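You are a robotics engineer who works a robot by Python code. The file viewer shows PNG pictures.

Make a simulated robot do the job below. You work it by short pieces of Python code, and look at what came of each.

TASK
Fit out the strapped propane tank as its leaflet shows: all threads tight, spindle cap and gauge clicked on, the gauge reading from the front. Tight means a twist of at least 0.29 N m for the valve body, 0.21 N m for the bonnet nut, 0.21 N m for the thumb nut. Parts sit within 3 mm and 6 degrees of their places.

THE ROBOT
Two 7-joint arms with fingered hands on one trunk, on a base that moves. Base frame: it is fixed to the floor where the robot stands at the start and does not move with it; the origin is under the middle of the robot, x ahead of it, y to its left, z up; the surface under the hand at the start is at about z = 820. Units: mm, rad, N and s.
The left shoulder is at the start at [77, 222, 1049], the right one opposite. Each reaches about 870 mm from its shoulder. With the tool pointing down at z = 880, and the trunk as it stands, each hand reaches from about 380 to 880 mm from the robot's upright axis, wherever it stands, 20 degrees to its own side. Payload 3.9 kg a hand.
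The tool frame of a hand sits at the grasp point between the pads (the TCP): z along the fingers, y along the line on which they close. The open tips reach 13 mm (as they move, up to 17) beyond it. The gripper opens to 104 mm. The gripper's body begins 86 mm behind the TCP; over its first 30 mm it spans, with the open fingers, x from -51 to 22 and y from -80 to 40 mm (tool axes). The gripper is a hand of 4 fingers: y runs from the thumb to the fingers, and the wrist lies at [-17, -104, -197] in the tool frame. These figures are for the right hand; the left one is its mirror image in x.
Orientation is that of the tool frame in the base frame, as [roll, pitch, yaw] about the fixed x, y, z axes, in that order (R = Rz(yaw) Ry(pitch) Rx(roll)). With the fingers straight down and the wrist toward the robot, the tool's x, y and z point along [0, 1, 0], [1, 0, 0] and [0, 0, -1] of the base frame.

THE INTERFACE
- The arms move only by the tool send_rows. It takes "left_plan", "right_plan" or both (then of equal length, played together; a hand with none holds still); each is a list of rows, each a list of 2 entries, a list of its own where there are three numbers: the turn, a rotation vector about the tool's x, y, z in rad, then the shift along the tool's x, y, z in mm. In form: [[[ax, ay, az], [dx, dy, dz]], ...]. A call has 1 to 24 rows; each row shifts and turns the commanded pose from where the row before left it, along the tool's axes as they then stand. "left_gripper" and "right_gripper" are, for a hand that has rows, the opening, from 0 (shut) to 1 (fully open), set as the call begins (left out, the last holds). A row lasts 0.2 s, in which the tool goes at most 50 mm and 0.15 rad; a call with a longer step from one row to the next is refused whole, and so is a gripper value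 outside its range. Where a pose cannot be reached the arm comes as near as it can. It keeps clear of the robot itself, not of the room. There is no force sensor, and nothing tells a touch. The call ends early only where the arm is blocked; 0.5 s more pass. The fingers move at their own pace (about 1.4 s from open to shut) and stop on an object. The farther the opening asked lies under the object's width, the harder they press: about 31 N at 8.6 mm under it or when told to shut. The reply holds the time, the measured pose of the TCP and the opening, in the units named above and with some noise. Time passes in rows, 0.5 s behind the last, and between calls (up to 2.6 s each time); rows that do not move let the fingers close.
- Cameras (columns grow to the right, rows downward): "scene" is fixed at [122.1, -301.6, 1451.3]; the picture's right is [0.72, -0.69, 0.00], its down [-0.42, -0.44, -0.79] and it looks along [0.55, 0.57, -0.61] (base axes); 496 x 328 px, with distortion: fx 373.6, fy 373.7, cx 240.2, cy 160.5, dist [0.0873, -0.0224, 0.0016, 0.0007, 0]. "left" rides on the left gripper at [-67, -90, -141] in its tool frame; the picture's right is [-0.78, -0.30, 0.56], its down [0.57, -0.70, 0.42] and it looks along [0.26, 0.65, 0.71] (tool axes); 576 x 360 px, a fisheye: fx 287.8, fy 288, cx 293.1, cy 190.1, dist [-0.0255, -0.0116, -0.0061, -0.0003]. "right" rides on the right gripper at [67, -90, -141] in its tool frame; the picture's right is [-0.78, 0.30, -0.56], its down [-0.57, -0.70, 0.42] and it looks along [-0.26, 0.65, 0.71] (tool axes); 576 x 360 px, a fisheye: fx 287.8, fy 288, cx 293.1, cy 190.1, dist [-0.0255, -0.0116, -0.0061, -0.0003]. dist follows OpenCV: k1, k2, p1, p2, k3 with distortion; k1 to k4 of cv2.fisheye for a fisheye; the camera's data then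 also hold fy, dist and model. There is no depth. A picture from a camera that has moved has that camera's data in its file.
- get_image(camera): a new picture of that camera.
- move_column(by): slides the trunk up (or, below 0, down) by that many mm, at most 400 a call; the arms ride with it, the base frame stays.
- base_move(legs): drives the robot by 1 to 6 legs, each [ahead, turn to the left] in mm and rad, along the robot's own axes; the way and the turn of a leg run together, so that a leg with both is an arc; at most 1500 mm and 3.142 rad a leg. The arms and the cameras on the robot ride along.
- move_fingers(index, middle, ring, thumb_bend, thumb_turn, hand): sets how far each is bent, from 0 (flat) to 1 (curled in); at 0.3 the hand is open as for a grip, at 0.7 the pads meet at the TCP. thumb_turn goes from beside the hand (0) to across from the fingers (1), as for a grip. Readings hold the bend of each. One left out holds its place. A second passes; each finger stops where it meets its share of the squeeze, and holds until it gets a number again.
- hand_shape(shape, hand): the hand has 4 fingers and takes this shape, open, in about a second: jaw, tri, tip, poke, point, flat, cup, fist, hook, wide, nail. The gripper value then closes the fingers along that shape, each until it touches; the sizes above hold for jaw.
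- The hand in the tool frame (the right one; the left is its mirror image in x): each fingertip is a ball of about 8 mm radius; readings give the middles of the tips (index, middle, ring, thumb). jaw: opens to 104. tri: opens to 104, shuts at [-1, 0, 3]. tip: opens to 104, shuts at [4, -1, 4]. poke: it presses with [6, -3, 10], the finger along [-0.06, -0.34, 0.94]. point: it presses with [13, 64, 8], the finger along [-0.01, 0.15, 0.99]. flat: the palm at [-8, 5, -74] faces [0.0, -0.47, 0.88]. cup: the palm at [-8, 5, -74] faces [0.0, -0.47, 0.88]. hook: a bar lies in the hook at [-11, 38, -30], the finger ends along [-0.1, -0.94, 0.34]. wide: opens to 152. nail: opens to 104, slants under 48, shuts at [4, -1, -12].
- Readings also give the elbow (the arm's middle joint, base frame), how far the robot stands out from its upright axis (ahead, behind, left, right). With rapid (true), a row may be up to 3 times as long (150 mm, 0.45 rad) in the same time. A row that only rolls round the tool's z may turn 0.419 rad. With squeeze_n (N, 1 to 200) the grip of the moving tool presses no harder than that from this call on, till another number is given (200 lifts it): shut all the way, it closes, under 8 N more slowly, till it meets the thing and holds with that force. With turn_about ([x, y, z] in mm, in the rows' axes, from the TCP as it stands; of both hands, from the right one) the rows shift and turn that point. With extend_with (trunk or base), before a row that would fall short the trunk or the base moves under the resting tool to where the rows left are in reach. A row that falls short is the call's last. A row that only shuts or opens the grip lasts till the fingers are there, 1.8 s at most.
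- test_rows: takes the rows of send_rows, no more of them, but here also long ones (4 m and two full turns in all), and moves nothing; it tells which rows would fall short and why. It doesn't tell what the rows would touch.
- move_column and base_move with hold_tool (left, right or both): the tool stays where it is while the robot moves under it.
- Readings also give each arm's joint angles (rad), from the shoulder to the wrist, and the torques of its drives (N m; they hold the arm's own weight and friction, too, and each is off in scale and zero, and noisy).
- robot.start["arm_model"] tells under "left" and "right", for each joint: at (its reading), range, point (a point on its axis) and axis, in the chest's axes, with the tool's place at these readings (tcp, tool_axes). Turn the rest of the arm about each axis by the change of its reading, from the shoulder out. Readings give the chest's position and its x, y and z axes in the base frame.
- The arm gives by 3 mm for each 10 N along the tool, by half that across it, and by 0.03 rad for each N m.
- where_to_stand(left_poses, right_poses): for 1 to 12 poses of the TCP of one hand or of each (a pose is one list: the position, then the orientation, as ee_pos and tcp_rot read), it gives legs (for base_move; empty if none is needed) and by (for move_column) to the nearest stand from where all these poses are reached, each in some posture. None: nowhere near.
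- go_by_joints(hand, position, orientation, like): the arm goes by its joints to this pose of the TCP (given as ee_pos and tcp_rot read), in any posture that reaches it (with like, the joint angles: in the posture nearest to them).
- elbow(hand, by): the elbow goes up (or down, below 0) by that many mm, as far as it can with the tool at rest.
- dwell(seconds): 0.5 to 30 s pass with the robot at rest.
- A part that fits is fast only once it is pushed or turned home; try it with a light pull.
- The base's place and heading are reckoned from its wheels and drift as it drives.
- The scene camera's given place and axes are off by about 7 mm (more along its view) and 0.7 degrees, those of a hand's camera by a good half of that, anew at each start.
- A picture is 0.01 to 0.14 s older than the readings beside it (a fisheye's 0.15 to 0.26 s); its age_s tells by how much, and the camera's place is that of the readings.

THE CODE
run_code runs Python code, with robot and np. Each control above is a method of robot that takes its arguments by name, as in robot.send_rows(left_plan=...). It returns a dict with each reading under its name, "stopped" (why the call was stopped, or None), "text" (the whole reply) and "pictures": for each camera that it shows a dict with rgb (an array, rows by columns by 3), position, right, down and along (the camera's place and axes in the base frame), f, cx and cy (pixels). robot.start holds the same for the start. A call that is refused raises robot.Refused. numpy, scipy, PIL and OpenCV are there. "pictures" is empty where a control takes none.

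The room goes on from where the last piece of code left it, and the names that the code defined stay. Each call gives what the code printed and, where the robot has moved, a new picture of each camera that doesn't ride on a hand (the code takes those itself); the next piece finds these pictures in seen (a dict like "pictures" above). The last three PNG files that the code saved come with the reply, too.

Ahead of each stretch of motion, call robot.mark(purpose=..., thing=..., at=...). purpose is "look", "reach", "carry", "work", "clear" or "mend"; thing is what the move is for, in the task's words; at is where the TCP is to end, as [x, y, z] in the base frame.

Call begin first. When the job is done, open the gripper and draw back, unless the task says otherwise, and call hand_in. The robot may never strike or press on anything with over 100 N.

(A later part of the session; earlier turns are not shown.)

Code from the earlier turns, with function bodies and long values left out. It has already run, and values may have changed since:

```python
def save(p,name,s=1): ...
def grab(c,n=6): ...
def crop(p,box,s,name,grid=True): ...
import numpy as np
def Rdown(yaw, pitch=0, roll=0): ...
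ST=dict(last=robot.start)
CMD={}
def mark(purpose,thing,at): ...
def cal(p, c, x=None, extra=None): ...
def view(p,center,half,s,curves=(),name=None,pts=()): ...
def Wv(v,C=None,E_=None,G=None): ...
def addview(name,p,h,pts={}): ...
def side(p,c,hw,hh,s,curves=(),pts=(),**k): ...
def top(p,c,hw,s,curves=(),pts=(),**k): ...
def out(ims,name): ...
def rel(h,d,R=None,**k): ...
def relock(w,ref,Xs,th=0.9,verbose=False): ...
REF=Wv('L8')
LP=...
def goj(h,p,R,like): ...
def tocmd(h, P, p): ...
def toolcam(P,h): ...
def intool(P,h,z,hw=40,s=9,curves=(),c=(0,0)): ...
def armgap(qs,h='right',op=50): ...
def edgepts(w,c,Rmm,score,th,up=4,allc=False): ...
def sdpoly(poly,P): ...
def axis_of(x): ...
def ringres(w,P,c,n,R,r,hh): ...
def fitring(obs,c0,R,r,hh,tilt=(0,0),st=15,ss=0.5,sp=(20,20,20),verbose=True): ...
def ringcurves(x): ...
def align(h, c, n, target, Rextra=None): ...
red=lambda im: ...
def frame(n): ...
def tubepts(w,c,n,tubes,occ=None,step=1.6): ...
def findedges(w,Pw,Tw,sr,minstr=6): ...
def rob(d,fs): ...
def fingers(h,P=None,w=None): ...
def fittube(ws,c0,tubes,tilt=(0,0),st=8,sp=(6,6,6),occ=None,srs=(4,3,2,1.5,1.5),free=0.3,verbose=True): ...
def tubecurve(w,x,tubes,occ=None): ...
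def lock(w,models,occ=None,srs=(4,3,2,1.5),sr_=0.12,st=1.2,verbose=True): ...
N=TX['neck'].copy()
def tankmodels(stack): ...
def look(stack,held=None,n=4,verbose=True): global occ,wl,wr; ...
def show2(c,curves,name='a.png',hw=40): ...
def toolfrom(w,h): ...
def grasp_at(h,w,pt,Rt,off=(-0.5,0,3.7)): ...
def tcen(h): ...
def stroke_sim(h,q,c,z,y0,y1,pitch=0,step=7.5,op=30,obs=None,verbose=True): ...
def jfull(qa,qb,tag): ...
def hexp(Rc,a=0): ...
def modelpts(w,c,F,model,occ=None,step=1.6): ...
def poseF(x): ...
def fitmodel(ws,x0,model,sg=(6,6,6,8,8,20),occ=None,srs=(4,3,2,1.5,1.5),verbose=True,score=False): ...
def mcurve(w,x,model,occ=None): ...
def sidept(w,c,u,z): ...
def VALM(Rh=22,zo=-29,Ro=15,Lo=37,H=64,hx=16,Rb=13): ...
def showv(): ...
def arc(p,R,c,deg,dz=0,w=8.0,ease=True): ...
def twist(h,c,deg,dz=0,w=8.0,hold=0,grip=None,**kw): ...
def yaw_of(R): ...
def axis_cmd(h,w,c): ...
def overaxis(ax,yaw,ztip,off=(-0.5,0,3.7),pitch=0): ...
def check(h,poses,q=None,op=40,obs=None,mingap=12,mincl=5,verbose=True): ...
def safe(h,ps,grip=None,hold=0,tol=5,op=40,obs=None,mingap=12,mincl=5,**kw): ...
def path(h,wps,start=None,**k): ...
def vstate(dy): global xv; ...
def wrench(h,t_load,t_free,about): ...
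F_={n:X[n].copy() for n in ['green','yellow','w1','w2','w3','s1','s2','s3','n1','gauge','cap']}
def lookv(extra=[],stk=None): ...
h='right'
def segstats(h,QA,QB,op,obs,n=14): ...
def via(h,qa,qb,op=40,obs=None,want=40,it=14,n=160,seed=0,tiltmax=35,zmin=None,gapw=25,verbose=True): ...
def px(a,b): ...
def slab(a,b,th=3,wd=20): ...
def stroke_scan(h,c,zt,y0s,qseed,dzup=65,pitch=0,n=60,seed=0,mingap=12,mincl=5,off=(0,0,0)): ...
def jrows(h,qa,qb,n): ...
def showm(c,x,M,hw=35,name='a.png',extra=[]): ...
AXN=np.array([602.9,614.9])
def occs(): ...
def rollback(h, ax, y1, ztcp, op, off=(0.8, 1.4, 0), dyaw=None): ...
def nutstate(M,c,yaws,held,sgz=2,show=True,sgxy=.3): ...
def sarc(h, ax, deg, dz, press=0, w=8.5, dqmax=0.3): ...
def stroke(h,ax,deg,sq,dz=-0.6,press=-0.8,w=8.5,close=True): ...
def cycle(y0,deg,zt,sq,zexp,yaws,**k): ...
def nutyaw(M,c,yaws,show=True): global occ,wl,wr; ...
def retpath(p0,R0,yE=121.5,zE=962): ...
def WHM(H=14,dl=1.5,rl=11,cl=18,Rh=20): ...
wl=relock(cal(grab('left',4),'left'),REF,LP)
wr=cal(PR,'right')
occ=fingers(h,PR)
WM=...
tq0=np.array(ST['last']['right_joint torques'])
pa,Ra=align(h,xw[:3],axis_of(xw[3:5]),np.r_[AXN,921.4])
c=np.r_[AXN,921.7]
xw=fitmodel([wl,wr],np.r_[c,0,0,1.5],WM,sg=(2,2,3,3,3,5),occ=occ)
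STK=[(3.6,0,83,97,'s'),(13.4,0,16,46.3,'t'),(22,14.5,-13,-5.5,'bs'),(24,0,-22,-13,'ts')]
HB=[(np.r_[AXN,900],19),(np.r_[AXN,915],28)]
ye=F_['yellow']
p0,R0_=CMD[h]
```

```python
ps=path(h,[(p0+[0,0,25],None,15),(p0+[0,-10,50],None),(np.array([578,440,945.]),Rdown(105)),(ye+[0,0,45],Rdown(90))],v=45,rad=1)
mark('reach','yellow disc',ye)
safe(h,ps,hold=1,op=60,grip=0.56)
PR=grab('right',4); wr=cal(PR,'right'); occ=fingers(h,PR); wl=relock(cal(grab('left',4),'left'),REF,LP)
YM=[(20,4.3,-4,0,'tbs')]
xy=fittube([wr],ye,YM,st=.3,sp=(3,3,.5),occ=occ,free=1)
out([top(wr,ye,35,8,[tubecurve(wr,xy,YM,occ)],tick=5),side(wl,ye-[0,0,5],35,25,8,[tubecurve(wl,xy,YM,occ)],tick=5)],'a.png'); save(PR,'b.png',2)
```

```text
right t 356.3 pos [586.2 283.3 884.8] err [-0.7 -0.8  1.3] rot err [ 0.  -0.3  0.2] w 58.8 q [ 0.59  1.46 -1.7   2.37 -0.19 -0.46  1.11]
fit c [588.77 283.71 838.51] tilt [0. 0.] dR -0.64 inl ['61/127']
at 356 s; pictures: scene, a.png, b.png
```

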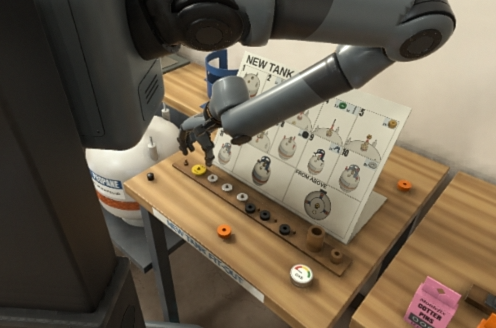

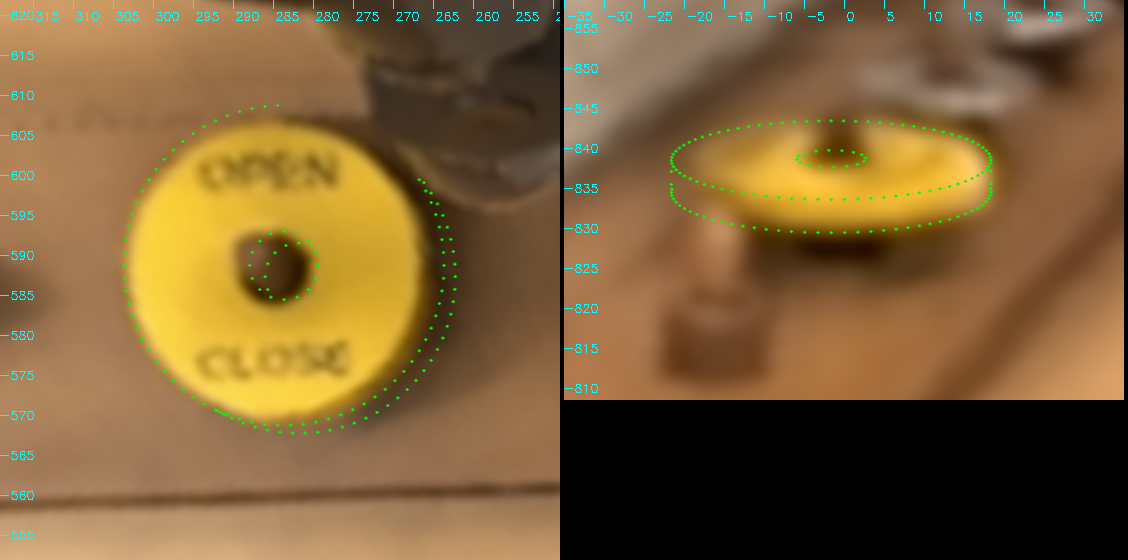

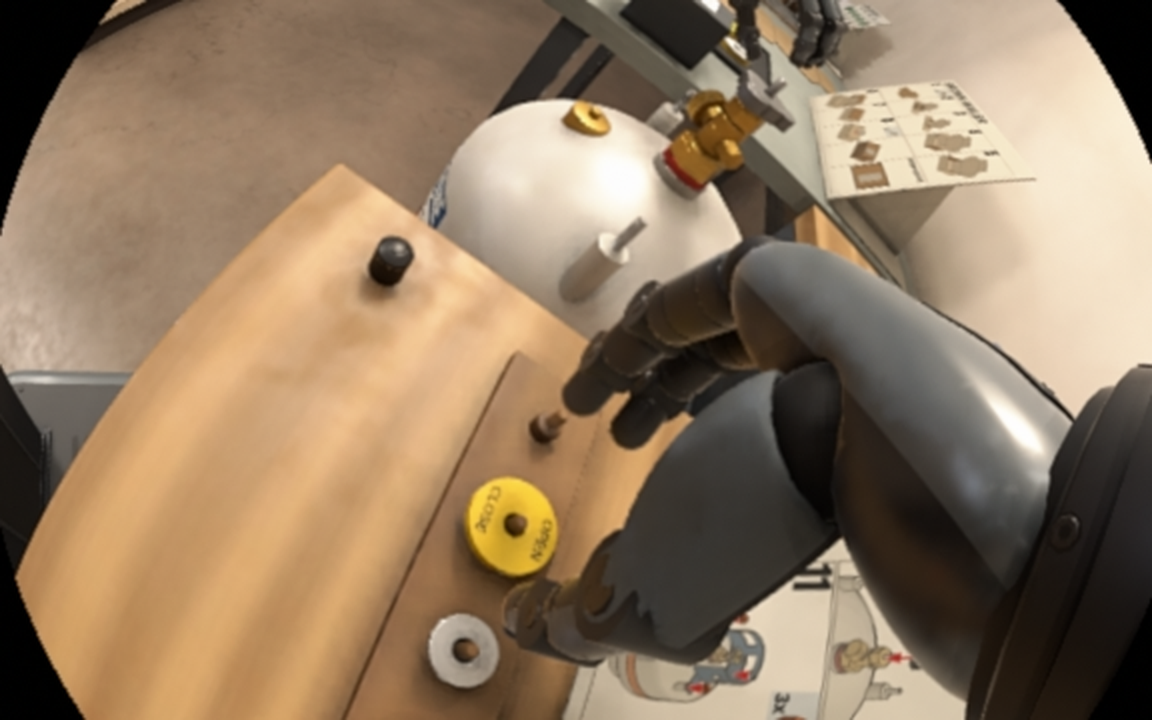

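```python
addview('R21',PR,'right')
for th in (3,4):
    YM=[(18.2,4.3,-th,0,'tbs')]; xy=fittube([wr,wl],[588.2,285.2,838],YM,st=.3,sp=(3,3,2),occ=occ,free=1)
out([top(wr,ye,30,9,[tubecurve(wr,xy,YM,occ)],tick=5),side(wl,ye-[0,0,5],30,25,9,[tubecurve(wl,xy,YM,occ)],tick=5)],'a.png')
WSH=[(12.2,4,-2,0,'tbs')]; xw1=fittube([wr],F_['w1']+[1,1,0],WSH,st=.3,sp=(3,3,.3),occ=occ,free=1)
```

```text
fit c [588.16 284.84 838.62] tilt [-0.   0.1] dR 0.02 inl ['102/132', '88/127']
fit c [588.08 284.7  838.95] tilt [0. 0.] dR -0.04 inl ['104/133', '96/129']
fit c [590.14 234.61 837.17] tilt [0. 0.] dR 0.49 inl ['80/96']
at 356 s; pictures: a.png
```

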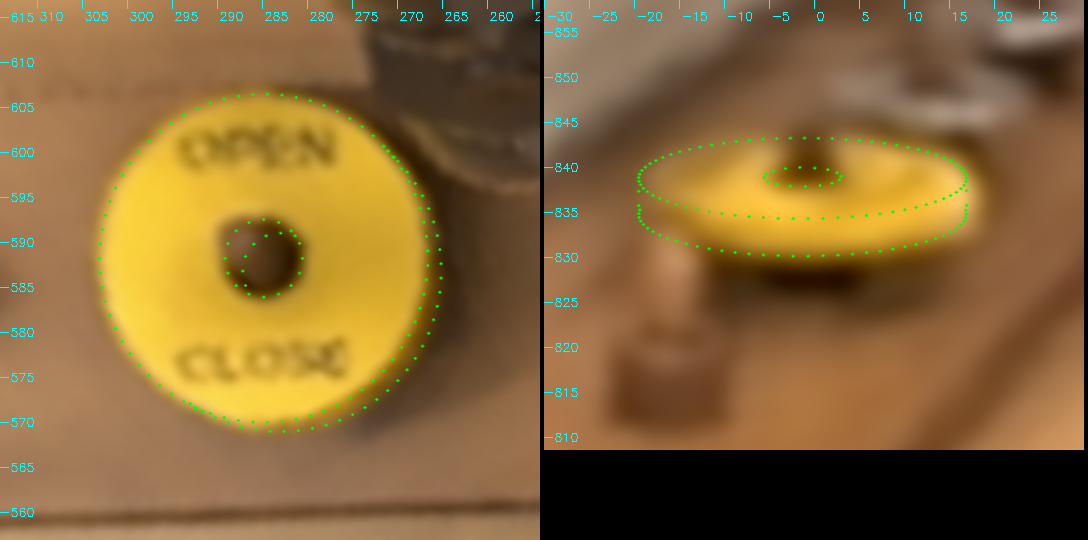

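```python
YM=[(18.2,4.3,-3.2,0,'tbs')]; Rt=Rdown(65); pg=grasp_at(h,wr,[588.12,284.8,837.1],Rt,off=(0,0.8,3.7)); print(pg)
ps=path(h,[(pg+[0,0,18],Rt),(pg,Rt,8)],v=20); check(h,ps,op=48)
safe(h,ps,hold=1,op=48,grip=0.465)
PR=grab('right',4); wr=cal(PR,'right'); occ=fingers(h,PR)
xy=fittube([wr],[588.12,284.8,838.7],YM,st=.3,sp=(3,3,.2),occ=occ); t,R_=toolfrom(wr,h); print(R_.T@(xy[:3]-t),ST['last']['right_fingertips'])
wl=relock(cal(grab('left',4),'left'),REF,LP)
out([top(wr,ye,40,7,[tubecurve(wr,xy,YM,occ)],tick=5),side(wl,ye-[0,0,0],40,30,7,[],tick=5)],'a.png')
```

```text
[586.94294904 285.0243251  841.21584077]
OK  e 0.000 lim 0.15(j4) cl 21@6 gap 320 dq 0.11 q4min 2.26 q6min 0.51 [ 0.34  1.27 -1.57  2.26 -0.4  -0.79  1.5 ] {'leaf': (22, 24), 'leafbase': (21, 24)}
right t 358.2 pos [588.6 283.4 842.1] err [ 1.7 -1.6  0.9] rot err [-0.   0.2  0.2] w 47.7 q [ 0.35  1.28 -1.57  2.27 -0.39 -0.78  1.49]
fit c [588.44 282.9  838.69] tilt [0. 0.] dR 0.05 inl ['84/95']
[-0.08741131 -0.65416418  1.32283484] [[10.1, 31.7, 4.0], [-10.8, 31.6, 3.9], [-29.5, -7.2, -54.4], [-0.1, -32.9, 3.1]]
at 358 s; pictures: scene, a.png
```

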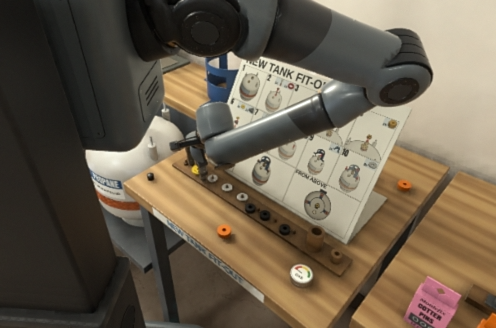

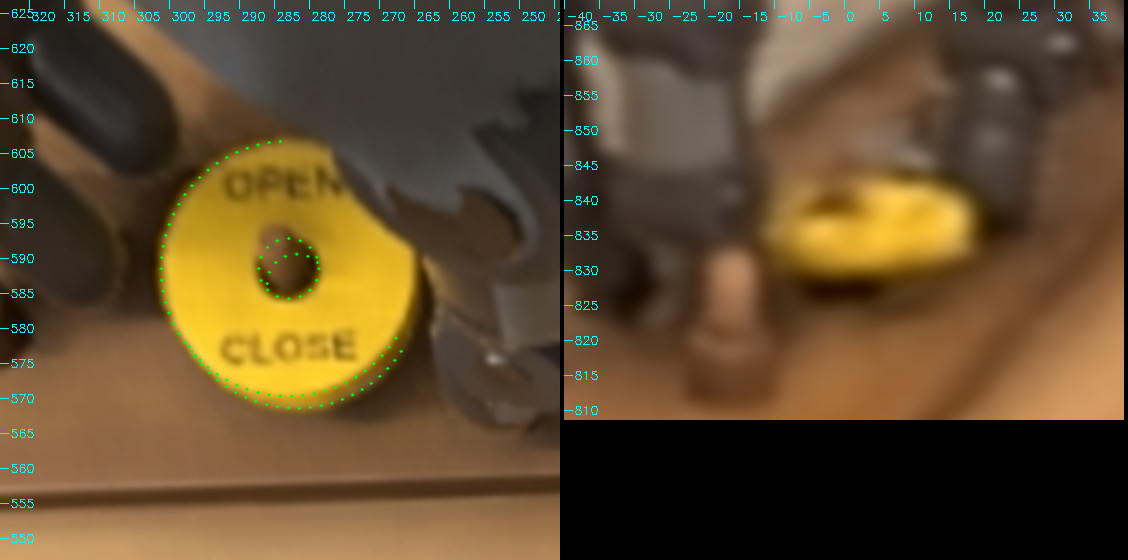

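```python
rel(h,Rt@[0,-1.1,0],grip=0.2,squeeze_n=6,hold=7); print(tcen(h),ST['last']['right_fingertips'])
mark('carry','yellow disc',np.r_[AXN,927])
p0=CMD[h][0].copy(); safe(h,path(h,[(p0+[0,0,20],None,6)]),hold=1,op=40); print(tcen(h))
PR=grab('right',4); wr=cal(PR,'right'); occ=fingers(h,PR); t,R_=toolfrom(wr,h)
xy=fittube([wr],t+R_@[0,0.6,1.5],YM,st=6,sp=(3,3,1),occ=occ,free=.05); print(R_.T@(xy[:3]-t))
wl=relock(cal(grab('left',4),'left'),REF,LP)
out([top(wr,t,40,7,[tubecurve(wr,xy,YM,occ)],tick=5),side(wl,t-[0,0,8],40,30,7,[],tick=5)],'a.png')
```

```text
right t 359.8 pos [587.6 283.  841. ] err [ 1.1 -1.  -0.2] rot err [-0.1  0.2  0.2] w 28.7 q [ 0.34  1.28 -1.57  2.27 -0.39 -0.78  1.49]
(array([1.4, 0.2]), 23.4, array([4.2, 3.2, 3. ])) [[8.7, 22.4, 4.2], [-10.9, 20.1, 3.2], [-30.1, -6.0, -62.5], [-0.4, -23.1, 3.0]]
right t 361.1 pos [587.3 284.4 860. ] err [ 0.8  0.4 -1.2] rot err [-0.1  0.2  0.2] w 28.7 q [ 0.36  1.32 -1.56  2.34 -0.36 -0.81  1.47]
(array([1.4, 0.2]), 23.4, array([4.2, 3.2, 3. ]))
fit c [587.39 284.29 859.18] tilt [-1.   0.4] dR 0.01 inl ['60/74']
[-0.18294736  0.72742876  1.40720579]
at 361 s; pictures: scene, a.png
```

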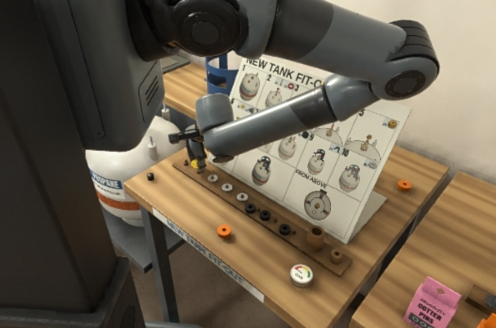

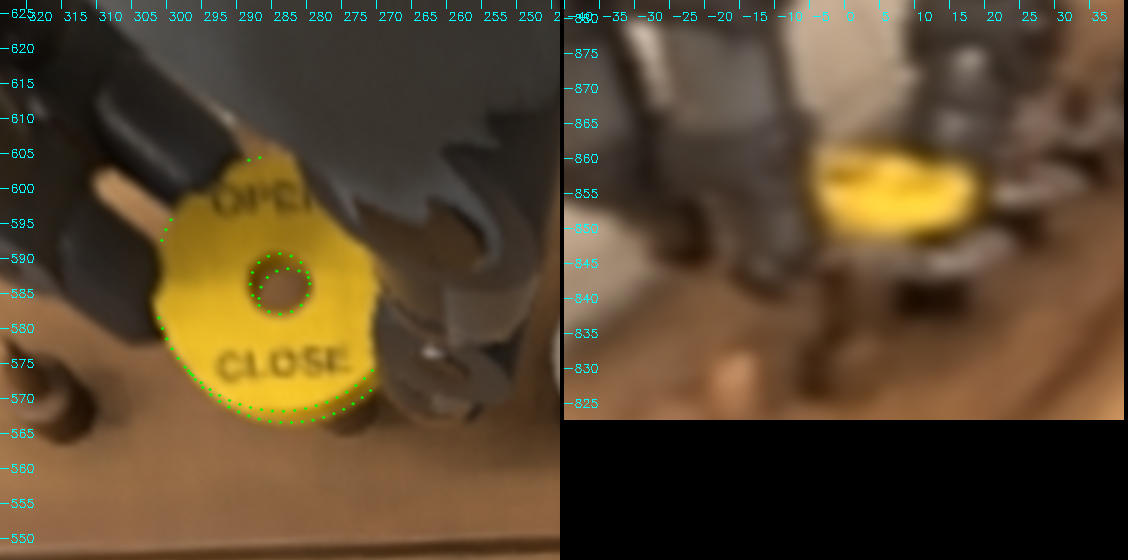

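```python
p0,R0_=CMD[h]; offy=(-0.2,0.7,1.4)
ps=path(h,[(p0+[0,25,25],None),(np.array([585,470,950.]),Rdown(65)),overaxis(AXN,65,966,offy),overaxis(AXN,65,948,offy)+(10,)],v=42,rad=1)
check(h,ps,op=36); safe(h,ps,hold=1,op=36)
c=np.r_[AXN,948]; lookv(HB+[(c-[0,0,2],19)])
xy=max([(fittube([wl,wr],c+[0,0,dz],YM,st=5,sp=(3,3,3),occ=occ,free=.05)) for dz in (0,)],key=lambda a:0)
show2(np.r_[AXN,940],[(xy,YM),(N,STK)],hw=35)
```

```text
OK  e 0.001 lim 0.12(j4) cl 41@0 gap 49 dq 0.13 q4min 1.72 q6min 0.86 [ 1.01  0.45 -1.39  1.72  0.45 -1.12  1.19] 
right t 363.8 pos [602.8 614.4 949.9] err [0.4 0.  0.5] rot err [-0.2  0.2  0.2] w 28.0 q [ 1.01  0.46 -1.39  1.73  0.46 -1.12  1.19]
lock [-0.05  0.02 -0.03  0.25 -0.    0.05] inl 331/571
lock [-0.   -0.01  0.02  0.22 -0.77 -0.62] inl 178/420
fit c [601.74 614.85 950.16] tilt [0.5 1.1] dR -0.00 inl ['71/85', '67/77']
at 364 s; pictures: scene, a.png
```

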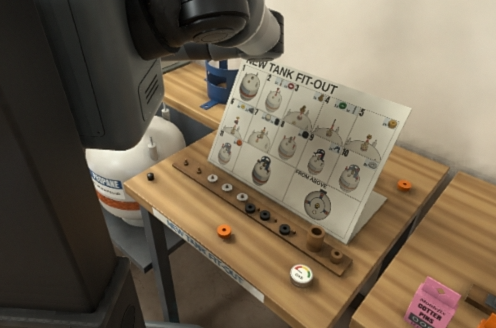

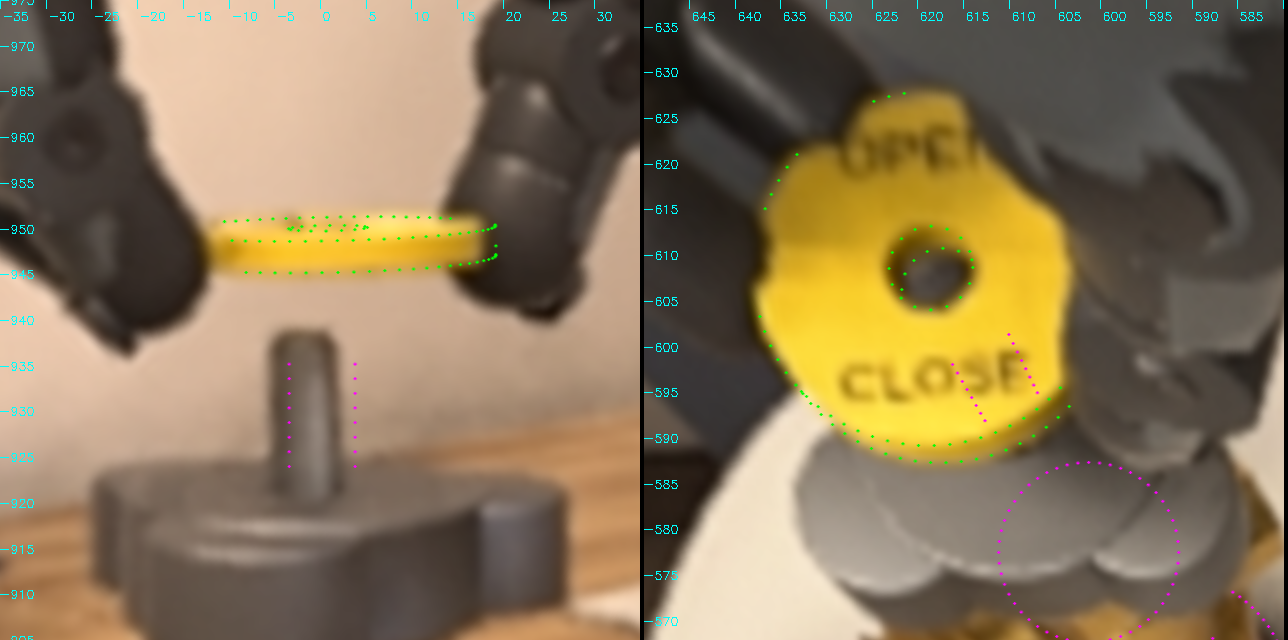

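```python
xs=fittube([wl],[AXN[0]+1.2,AXN[1]+1.3,937],[(3.6,0,-13,0,'s')],tilt=(1.3,1.4),st=.5,sp=(.7,.7,.1))
tgt=np.array([xs[0]+.05,xs[1]+.05,944.0])
pa,Ra=align(h,xy[:3],axis_of(xy[3:5]*.5),tgt)
safe(h,path(h,[(pa,Ra)],v=4,w=0.03),hold=1,op=36)
lookv(HB+[(tgt-[0,0,2],19)])
xy=fittube([wl,wr],tgt,YM,st=3,sp=(2,2,2),occ=occ,free=.05)
show2(np.r_[AXN,940],[(xy,YM),(np.r_[xs[:2],939],[(2.6,0,-1,0,'t')])],hw=28)
```

```text
fit c [604.15 616.29 937.  ] tilt [1.3 1.4] dR 0.19 inl ['14/14']
right t 364.8 pos [604.7 613.9 943.4] err [-0.2 -1.9  0.2] rot err [-0.1 -0.  -0.1] w 28.0 q [ 1.    0.45 -1.4   1.71  0.43 -1.1   1.2 ]
lock [-0.06  0.03 -0.03  0.26  0.04  0.1 ] inl 333/571
lock [-0.04 -0.04 -0.02  0.22  0.26 -1.38] inl 173/420
fit c [604.12 615.33 942.31] tilt [ 3.6 -3.3] dR -0.00 inl ['59/89', '51/82']
at 365 s; pictures: scene, a.png
```

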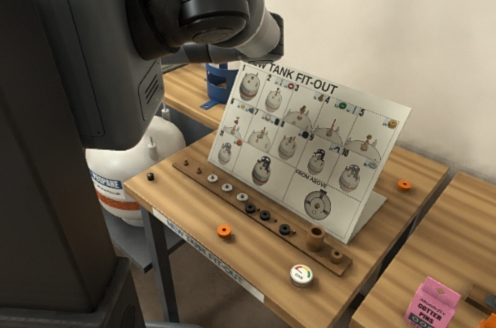

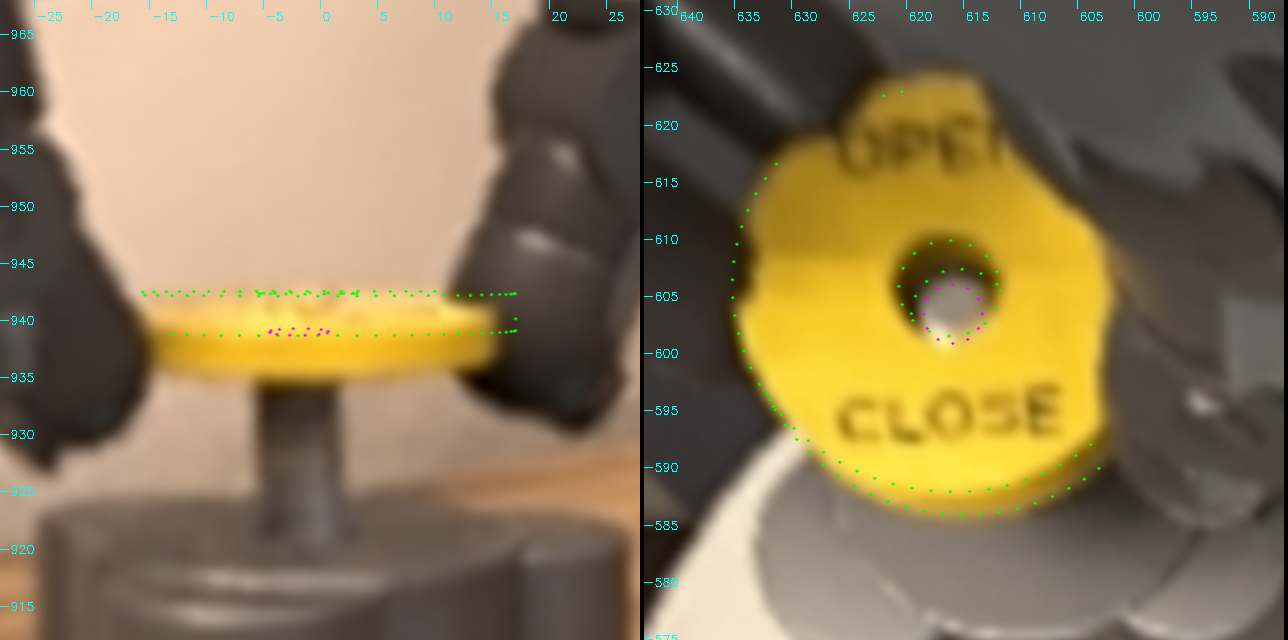

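```python
p0=CMD[h][0].copy(); safe(h,path(h,[(p0+[-0.3,-0.1,-5.5],None,2.5)]),op=36)
mark('clear','yellow disc',np.r_[AXN,965])
rel(h,[0,0,0],grip=0.42)
c=np.r_[AXN,925]; lookv(HB+[(c-[0,0,2],19)])
xy=fittube([wl,wr],c+[1,1,0],YM,st=3,sp=(2,2,2),occ=occ,free=.05)
show2(np.r_[AXN,928],[(xy,YM)],hw=32)
```

```text
right t 365.6 pos [603.3 615.  937. ] err [-1.3 -0.7 -0.7] rot err [-0.  -0.1  0. ] w 28.0 q [ 0.99  0.45 -1.4   1.7   0.42 -1.09  1.2 ]
right t 367.2 pos [603.5 615.1 937. ] err [-1.1 -0.6 -0.7] rot err [-0.  -0.1  0. ] w 42.1 q [ 0.99  0.45 -1.4   1.7   0.42 -1.09  1.2 ]
lock [-0.05  0.02 -0.03  0.21 -0.04  0.12] inl 337/571
lock [-0.07 -0.01  0.02 -0.2   0.8  -0.23] inl 176/420
fit c [603.14 615.93 925.5 ] tilt [-0.9  0.7] dR 0.00 inl ['109/125', '82/95']
at 367 s; pictures: scene, a.png
```

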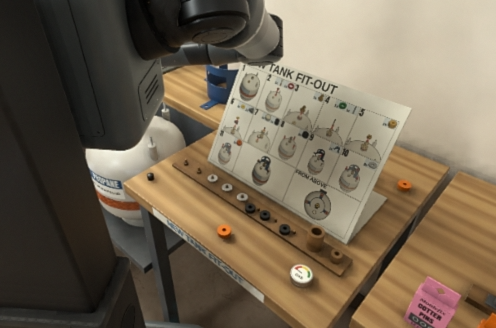

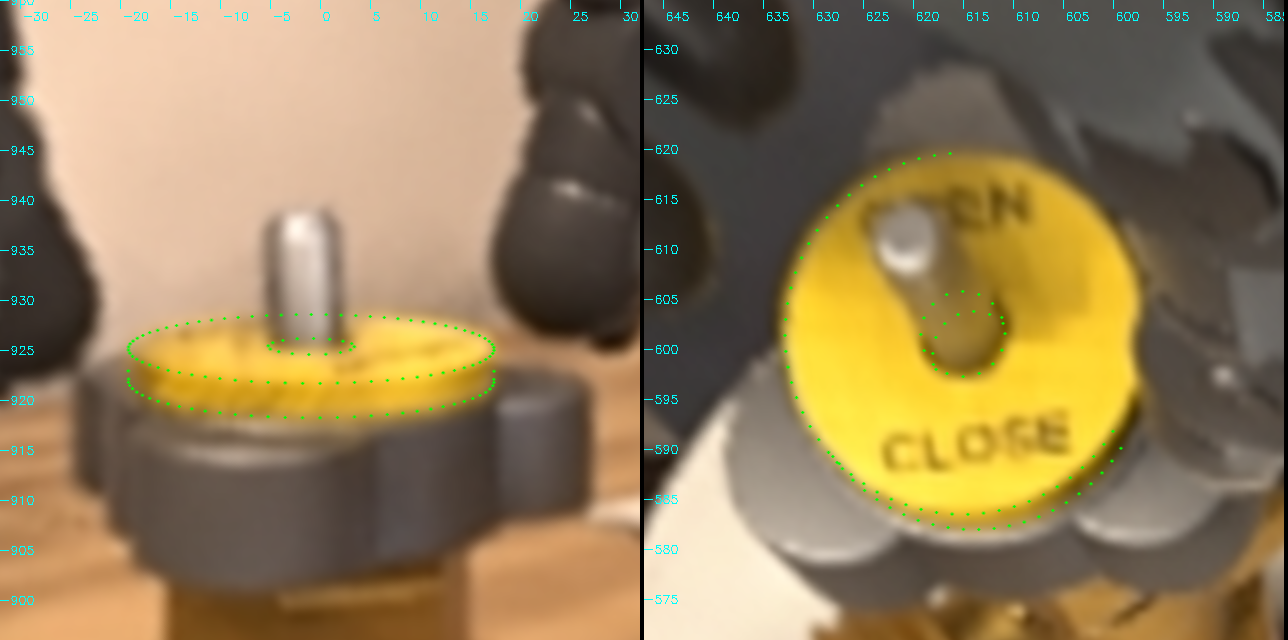

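```python
HB=[(np.r_[AXN,900],19),(np.r_[AXN,916],28)]; STK=STK[1:]
w21=Wv('R21'); cp=F_['cap']
for Hc in (14,16,18,20):
    x=fittube([w21],[cp[0],cp[1],820+Hc],[(8,0,-Hc,0,'tbs')],st=.1,sp=(4,4,.1),free=1)
xc=fittube([w21],[cp[0],cp[1],838],[(8,0,-18,0,'tbs')],st=.1,sp=(4,4,.1),free=1)
out([side(w21,cp,22,22,12,[tubecurve(w21,xc,[(8,0,-18,0,'tbs')])],tick=5),side(w21,cp,22,22,12,gain=.5,tick=5),side(wl,cp,22,22,12,gain=.6,tick=5)],'a.png')
p0,R0_=CMD[h]
for y in (50,65,80,95):
    ps=path(h,[(p0+[0,0,22],None,15),(p0+[-15,-40,28],None),(np.array([520,430,920.]),Rdown((y+65)/2)),(np.r_[cp[:2],880],Rdown(y))],v=45,rad=1)
    print(y,end=' '); ok,q1=check(h,ps,op=40)
    ps2=path(h,[(np.r_[cp[:2],836],Rdown(y))],start=ps[-1],v=30); check(h,ps2,q=q1,op=40)
```

```text
fit c [491.68 360.59 834.  ] tilt [0. 0.] dR 0.25 inl ['52/64']
fit c [491.88 359.57 836.  ] tilt [ 0. -0.] dR -0.03 inl ['63/66']
fit c [492.24 357.49 838.  ] tilt [0. 0.] dR -0.05 inl ['53/70']
fit c [491.7  360.33 840.  ] tilt [-0.  0.] dR 0.16 inl ['50/72']
fit c [492.24 357.49 838.  ] tilt [0. 0.] dR -0.05 inl ['53/70']
50 OK  e 0.000 lim 0.21(j4) cl 7@9 gap 48 dq 0.13 q4min 1.71 q6min 1.11 [ 0.51  0.79 -1.75  2.3  -0.29 -1.48  1.68] {'leaf': (67, 5), 'gus1': (63, 5)}
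OK  e 0.000 lim 0.28(j4) cl 7@0 gap 222 dq 0.07 q4min 2.16 q6min 1.38 [ 0.49  0.76 -1.77  2.16 -0.33 -1.38  1.73] {'leaf': (68, 5), 'gus1': (61, 5)}
65 OK  e 0.000 lim 0.18(j4) cl 21@9 gap 48 dq 0.13 q4min 1.71 q6min 1.11 [ 0.54  0.89 -1.75  2.33 -0.28 -1.24  1.49] {'leaf': (67, 5), 'gus1': (74, 5)}
OK  e 0.000 lim 0.25(j4) cl 21@0 gap 248 dq 0.07 q4min 2.19 q6min 1.16 [ 0.51  0.85 -1.77  2.19 -0.34 -1.16  1.54] {'leaf': (68, 5), 'gus1': (70, 5)}
80 OK  e 0.000 lim 0.17(j4) cl 39@9 gap 48 dq 0.13 q4min 1.71 q6min 1.01 [ 0.58  0.98 -1.74  2.35 -0.22 -1.01  1.27] 
OK  e 0.000 lim 0.24(j4) cl 39@0 gap 274 dq 0.07 q4min 2.20 q6min 0.93 [ 0.53  0.93 -1.75  2.2  -0.29 -0.93  1.31] 
95 OK  e 0.000 lim 0.16(j4) cl 54@5 gap 48 dq 0.13 q4min 1.71 q6min 0.81 [ 0.65  1.04 -1.74  2.35 -0.09 -0.81  1.03] 
OK  e 0.000 lim 0.24(j4) cl 57@0 gap 281 dq 0.07 q4min 2.20 q6min 0.73 [ 0.58  0.98 -1.74  2.2  -0.16 -0.73  1.05]
at 367 s; pictures: a.png
```

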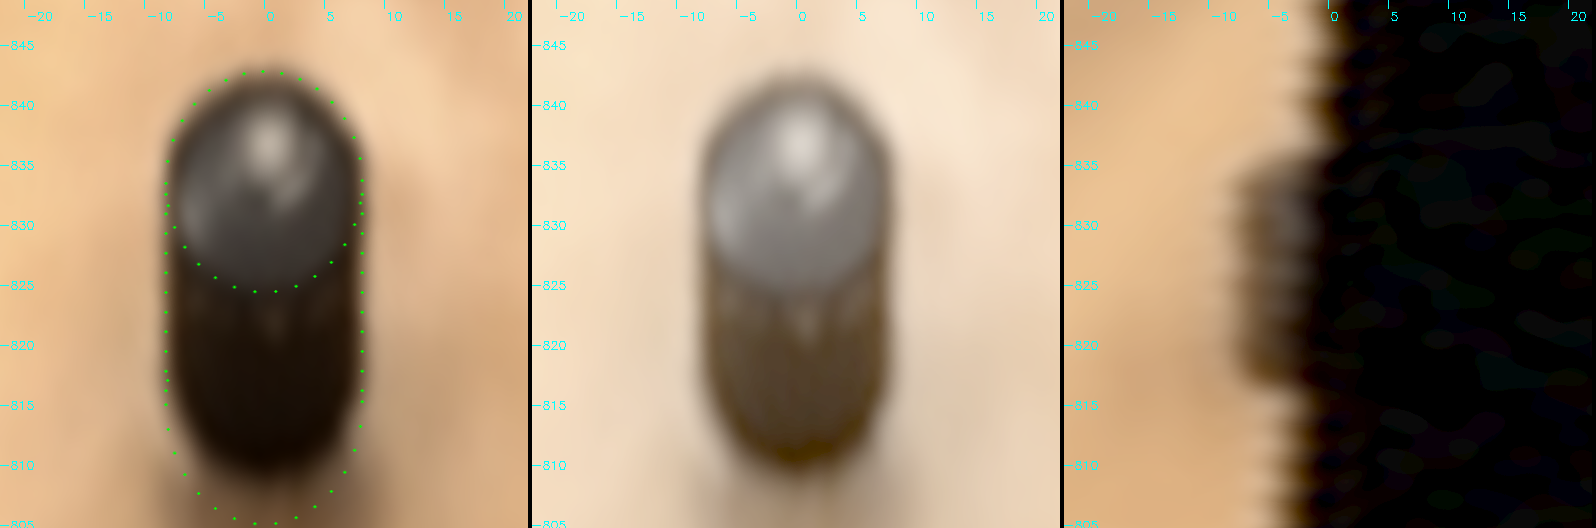

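```python
cp=np.array([491.7,360.2,835.5])
ps=path(h,[(p0+[0,0,22],None,15),(p0+[-15,-40,28],None),(np.array([520,430,920.]),Rdown(78)),(np.r_[cp[:2],880],Rdown(85))],v=45,rad=1)
mark('reach','spindle cap',cp)
safe(h,ps,hold=1,op=40,grip=0.33)
PR=grab('right',4); wr=cal(PR,'right'); occ=fingers(h,PR)
CM=[(8,0,-15.5,0,'tbs')]
for Hc in (14,15,16,17): x=fittube([wr],[cp[0],cp[1],820+Hc],[(8,0,-Hc,0,'tbs')],st=.1,sp=(4,4,.1),free=1,occ=occ)
xc=fittube([wr],cp,CM,st=.1,sp=(4,4,.1),free=1,occ=occ)
out([top(wr,cp,22,12,[tubecurve(wr,xc,CM)],tick=5,gain=.7),crop(wr,(0,0,576,360),528/360,None,False)],'a.png')
```

```text
right t 369.8 pos [491.  360.9 881.3] err [-0.7  0.7  1.3] rot err [ 0.1  0.2 -0. ] w 35.2 q [ 0.58  1.01 -1.72  2.35 -0.18 -0.93  1.18]
fit c [491.81 359.55 834.  ] tilt [-0.  0.] dR 0.28 inl ['58/64']
fit c [491.58 359.31 835.  ] tilt [-0.  0.] dR 0.15 inl ['60/66']
fit c [491.34 359.05 836.  ] tilt [-0. -0.] dR 0.02 inl ['61/66']
fit c [491.04 358.74 837.  ] tilt [-0. -0.] dR -0.05 inl ['59/68']
fit c [491.46 359.18 835.5 ] tilt [-0. -0.] dR 0.08 inl ['61/66']
at 370 s; pictures: scene, a.png
```

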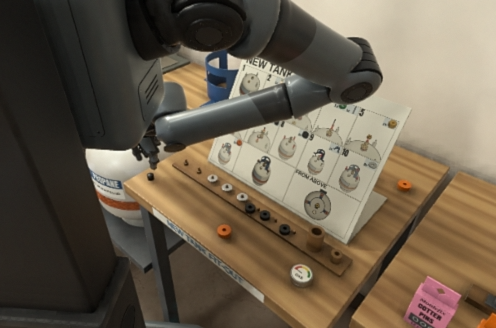

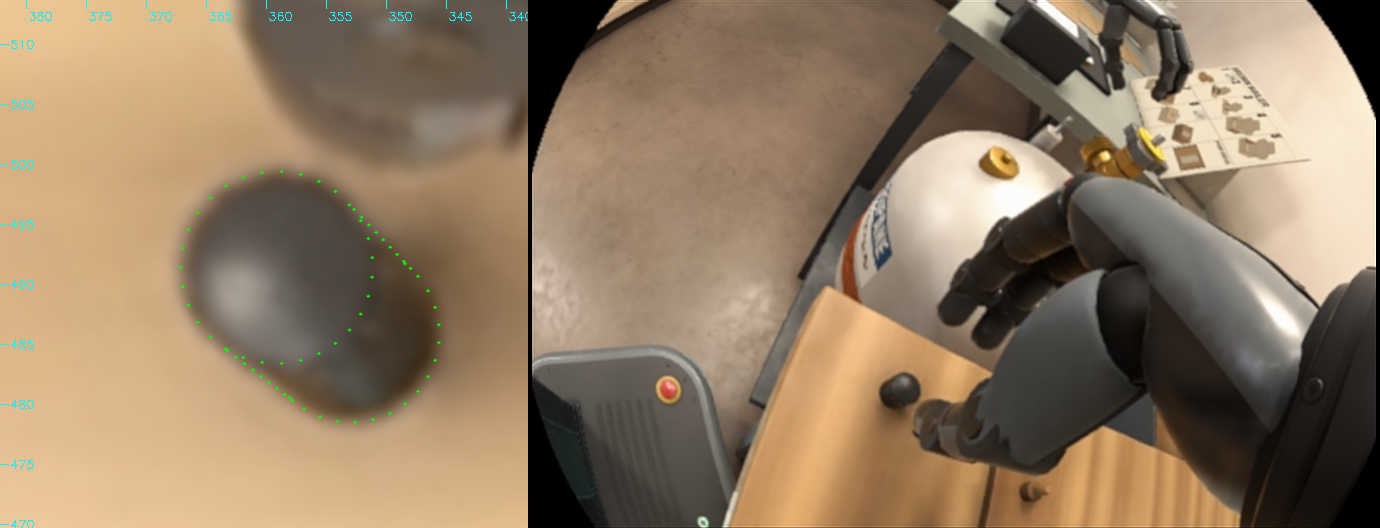

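```python
Rt=Rdown(85); pg=grasp_at(h,wr,[491.46,359.2,831.0],Rt,off=(-0.8,0.8,3.7)); print(pg)
ps=path(h,[(pg+[0,0,18],Rt),(pg,Rt,8)],v=20)
safe(h,ps,hold=1,op=34,grip=0.28)
PR=grab('right',4); wr=cal(PR,'right'); occ=fingers(h,PR)
xc=fittube([wr],xc[:3],CM,st=.3,sp=(3,3,.2),occ=occ); t,R_=toolfrom(wr,h); print(R_.T@(xc[:3]-t),ST['last']['right_fingertips'])
out([top(wr,cp,30,9,[tubecurve(wr,xc,CM,occ)],tick=5,gain=.7),view(wr,cp,54,5)],'a.png')
```

```text
[490.46932733 359.04734784 834.4194452 ]
right t 371.2 pos [490.6 358.8 833.1] err [ 0.1 -0.2 -1.3] rot err [ 0.1  0.2 -0. ] w 28.5 q [ 0.53  0.95 -1.74  2.2  -0.26 -0.85  1.23]
fit c [491.03 359.29 835.5 ] tilt [-0. -0.] dR -0.00 inl ['36/48']
[-0.02499421  1.09294579 -0.65685313] [[9.1, 23.2, 4.5], [-10.3, 21.6, 4.6], [-30.2, -6.9, -54.6], [-1.0, -22.9, 2.6]]
at 371 s; pictures: scene, a.png
```

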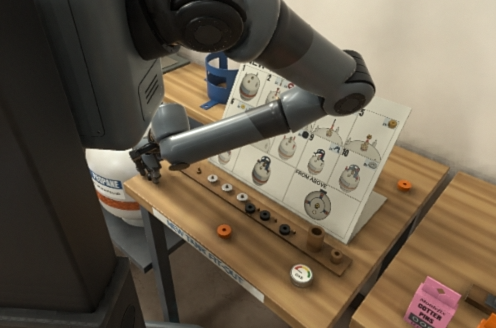

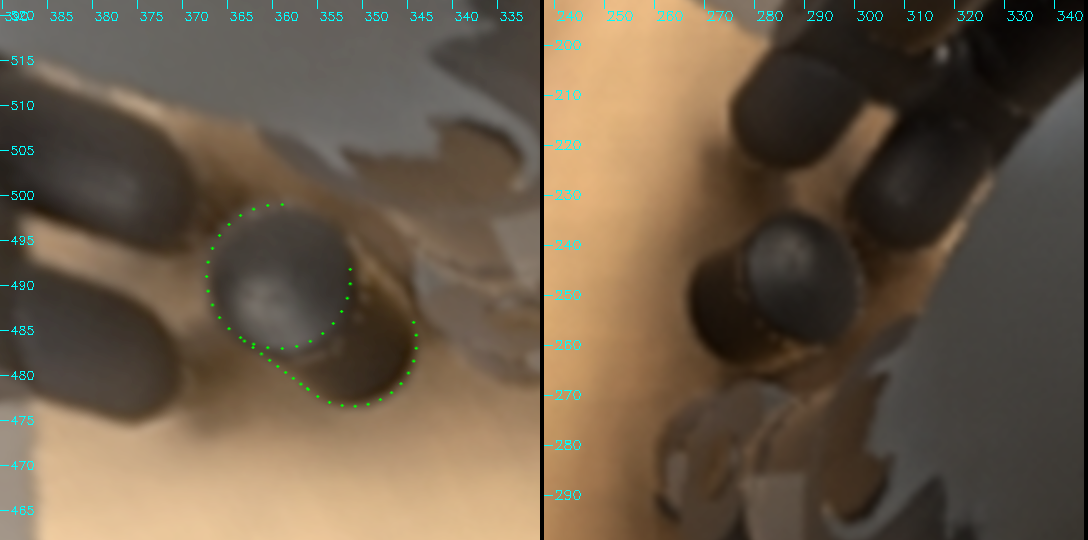

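```python
rel(h,Rt@[0.5,0.2,0],grip=0.0,squeeze_n=8,hold=6); print(tcen(h),ST['last']['right_fingertips'])
mark('carry','spindle cap',np.r_[AXN,941])
p0=CMD[h][0].copy(); safe(h,path(h,[(p0+[0,0,18],None,7)]),hold=1,op=20); print(tcen(h))
PR=grab('right',4); wr=cal(PR,'right'); occ=fingers(h,PR); t,R_=toolfrom(wr,h)
xc=fittube([wr],t+R_@[-0.5,1,-0.7],CM,st=6,sp=(3,3,1),occ=occ,free=.05); print(R_.T@(xc[:3]-t))
out([top(wr,t,30,9,[tubecurve(wr,xc,CM,occ)],tick=5,gain=.7),view(wr,t,54,5)],'a.png')
```

```text
right t 373.4 pos [490.7 358.8 833.3] err [ 0.7 -0.5 -1.1] rot err [ 0.1  0.2 -0. ] w 7.1 q [ 0.53  0.95 -1.74  2.2  -0.26 -0.85  1.23]
(array([-1.5,  1.3]), 14.0, array([4.5, 3.5, 2.7])) [[7.9, 11.7, 4.5], [-11.5, 11.2, 3.5], [-29.8, -7.5, -61.8], [0.5, -12.6, 2.7]]
right t 374.5 pos [491.6 358.2 851.6] err [ 1.6 -1.1 -0.8] rot err [ 0.1  0.2 -0. ] w 10.0 q [ 0.55  0.98 -1.73  2.26 -0.23 -0.88  1.21]
(array([-1.5,  1.1]), 14.2, array([4.5, 3.5, 2. ]))
fit c [492.96 360.42 852.03] tilt [-0.1  0.3] dR 0.00 inl ['19/22']
[-1.62185411  1.84065113 -0.85613823]
at 375 s; pictures: scene, a.png
```

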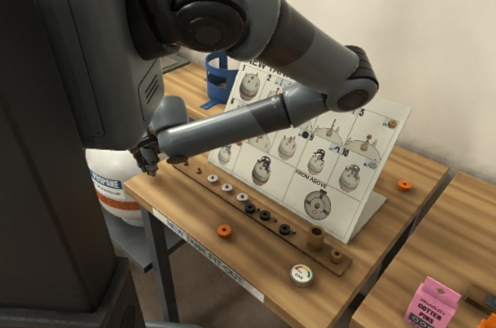

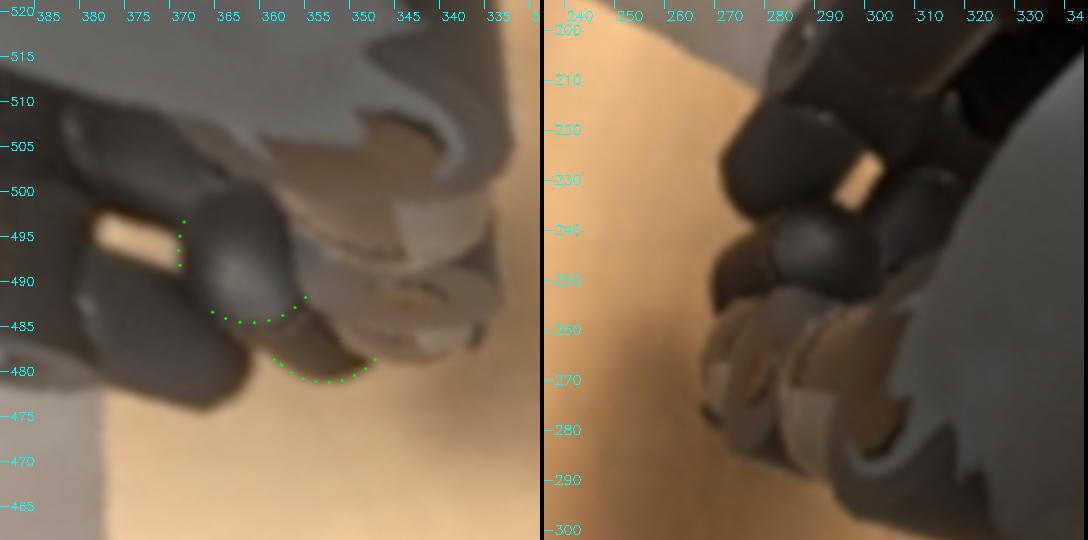

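```python
p0,R0_=CMD[h]; offc=(-1.5,1.5,-0.8); ST_=np.array([604.1,616.25])
ps=path(h,[(p0+[8,20,30],None),(np.array([545,490,950.]),Rdown(65)),overaxis(ST_,42,980,offc),overaxis(ST_,42,963,offc)+(8,)],v=42,rad=1)
check(h,ps,op=20); safe(h,ps,hold=1,op=20)
c=np.r_[ST_,963]; lookv(HB+[(c-[0,0,8],11)])
xc=fittube([wl,wr],c,CM,st=5,sp=(3,3,3),occ=occ,free=.05)
xs=fittube([wl],[ST_[0],ST_[1],937],[(3.6,0,-10,0,'s')],tilt=(1.3,1.4),st=.5,sp=(.7,.7,.1))
show2(np.r_[AXN,948],[(xc,CM),(np.r_[xs[:2],939],[(2.6,0,-1,0,'t'),(3.6,0,-13,-1,'s')])],hw=28)
```

```text
OK  e 0.000 lim 0.20(j4) cl 52@3 gap 57 dq 0.14 q4min 1.66 q6min 0.92 [ 0.96  0.31 -1.32  1.66  0.34 -1.45  1.49] 
right t 377.0 pos [601.8 615.  962.3] err [-0.2 -1.4  0.1] rot err [-0.1  0.1  0. ] w 8.9 q [ 0.96  0.31 -1.32  1.66  0.34 -1.45  1.48]
lock [-0.04  0.01 -0.02  0.23  0.01  0.1 ] inl 341/571
lock [ 0.02 -0.06 -0.04 -0.18 -0.38 -1.33] inl 161/400
fit c [603.17 616.59 965.76] tilt [1.2 0.3] dR -0.00 inl ['22/33', '23/30']
fit c [604.54 616.73 937.  ] tilt [1.3 1.4] dR -0.19 inl ['9/12']
at 377 s; pictures: scene, a.png
```

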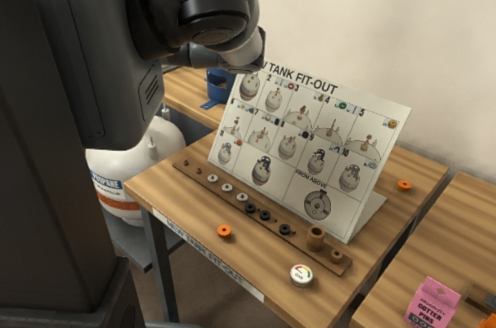

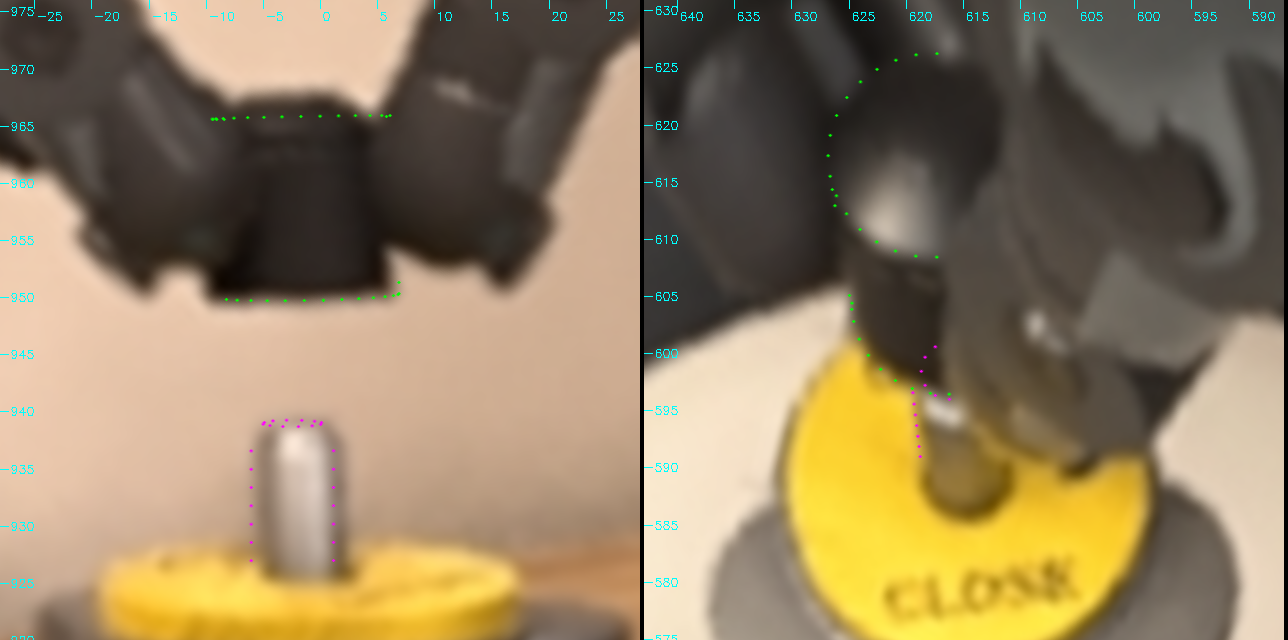

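```python
CM=[(8.2,0,-15.6,0,'tbs')]
pa,Ra=align(h,xc[:3],axis_of(xc[3:5]*0),np.r_[ST_,959])
safe(h,path(h,[(pa,Ra)],v=4,w=0.03),hold=1,op=20)
c=np.r_[ST_,957.5]; lookv(HB+[(c-[0,0,8],11)])
xc=fittube([wl,wr],c,CM,st=3,sp=(2,2,3),occ=occ,free=.05)
show2(np.r_[AXN,945],[(xc,CM),(np.r_[ST_,939,1.3,1.4],[(2.6,0,-1,0,'t'),(3.7,0,-13,-1,'s')])],hw=24)
```

```text
right t 377.7 pos [602.2 615.  956.1] err [-0.7 -1.   0.7] rot err [-0.   0.2  0. ] w 8.9 q [ 0.95  0.31 -1.33  1.66  0.33 -1.44  1.49]
lock [-0.05  0.03 -0.04  0.19 -0.02  0.08] inl 347/571
lock [ 0.02 -0.04 -0.06  0.22 -0.13 -1.08] inl 158/400
fit c [601.81 616.35 960.39] tilt [-1.6 -1.6] dR -0.00 inl ['18/39', '24/29']
at 378 s; pictures: scene, a.png
```

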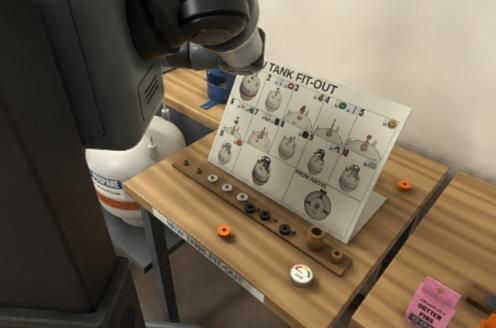

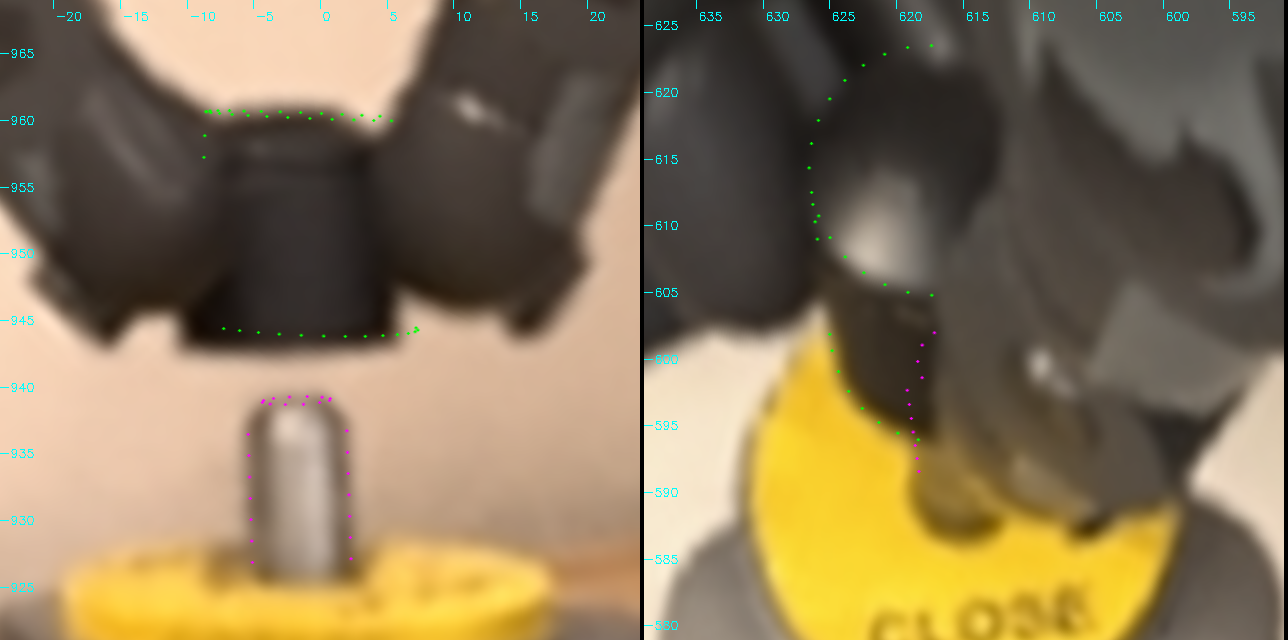

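```python
xc=fittube([wl,wr],[604.2,617,958.9],CM,st=1,sp=(1,1,1),occ=occ,free=.05,srs=(2,1.5,1.5))
show2(np.r_[AXN,945],[(xc,CM),(np.r_[ST_,939,1.3,1.4],[(2.6,0,-1,0,'t'),(3.7,0,-13,-1,'s')])],hw=24)
```

```text
fit c [603.05 616.98 959.15] tilt [0.2 0.4] dR -0.00 inl ['21/43', '20/29']
at 378 s; pictures: a.png
```

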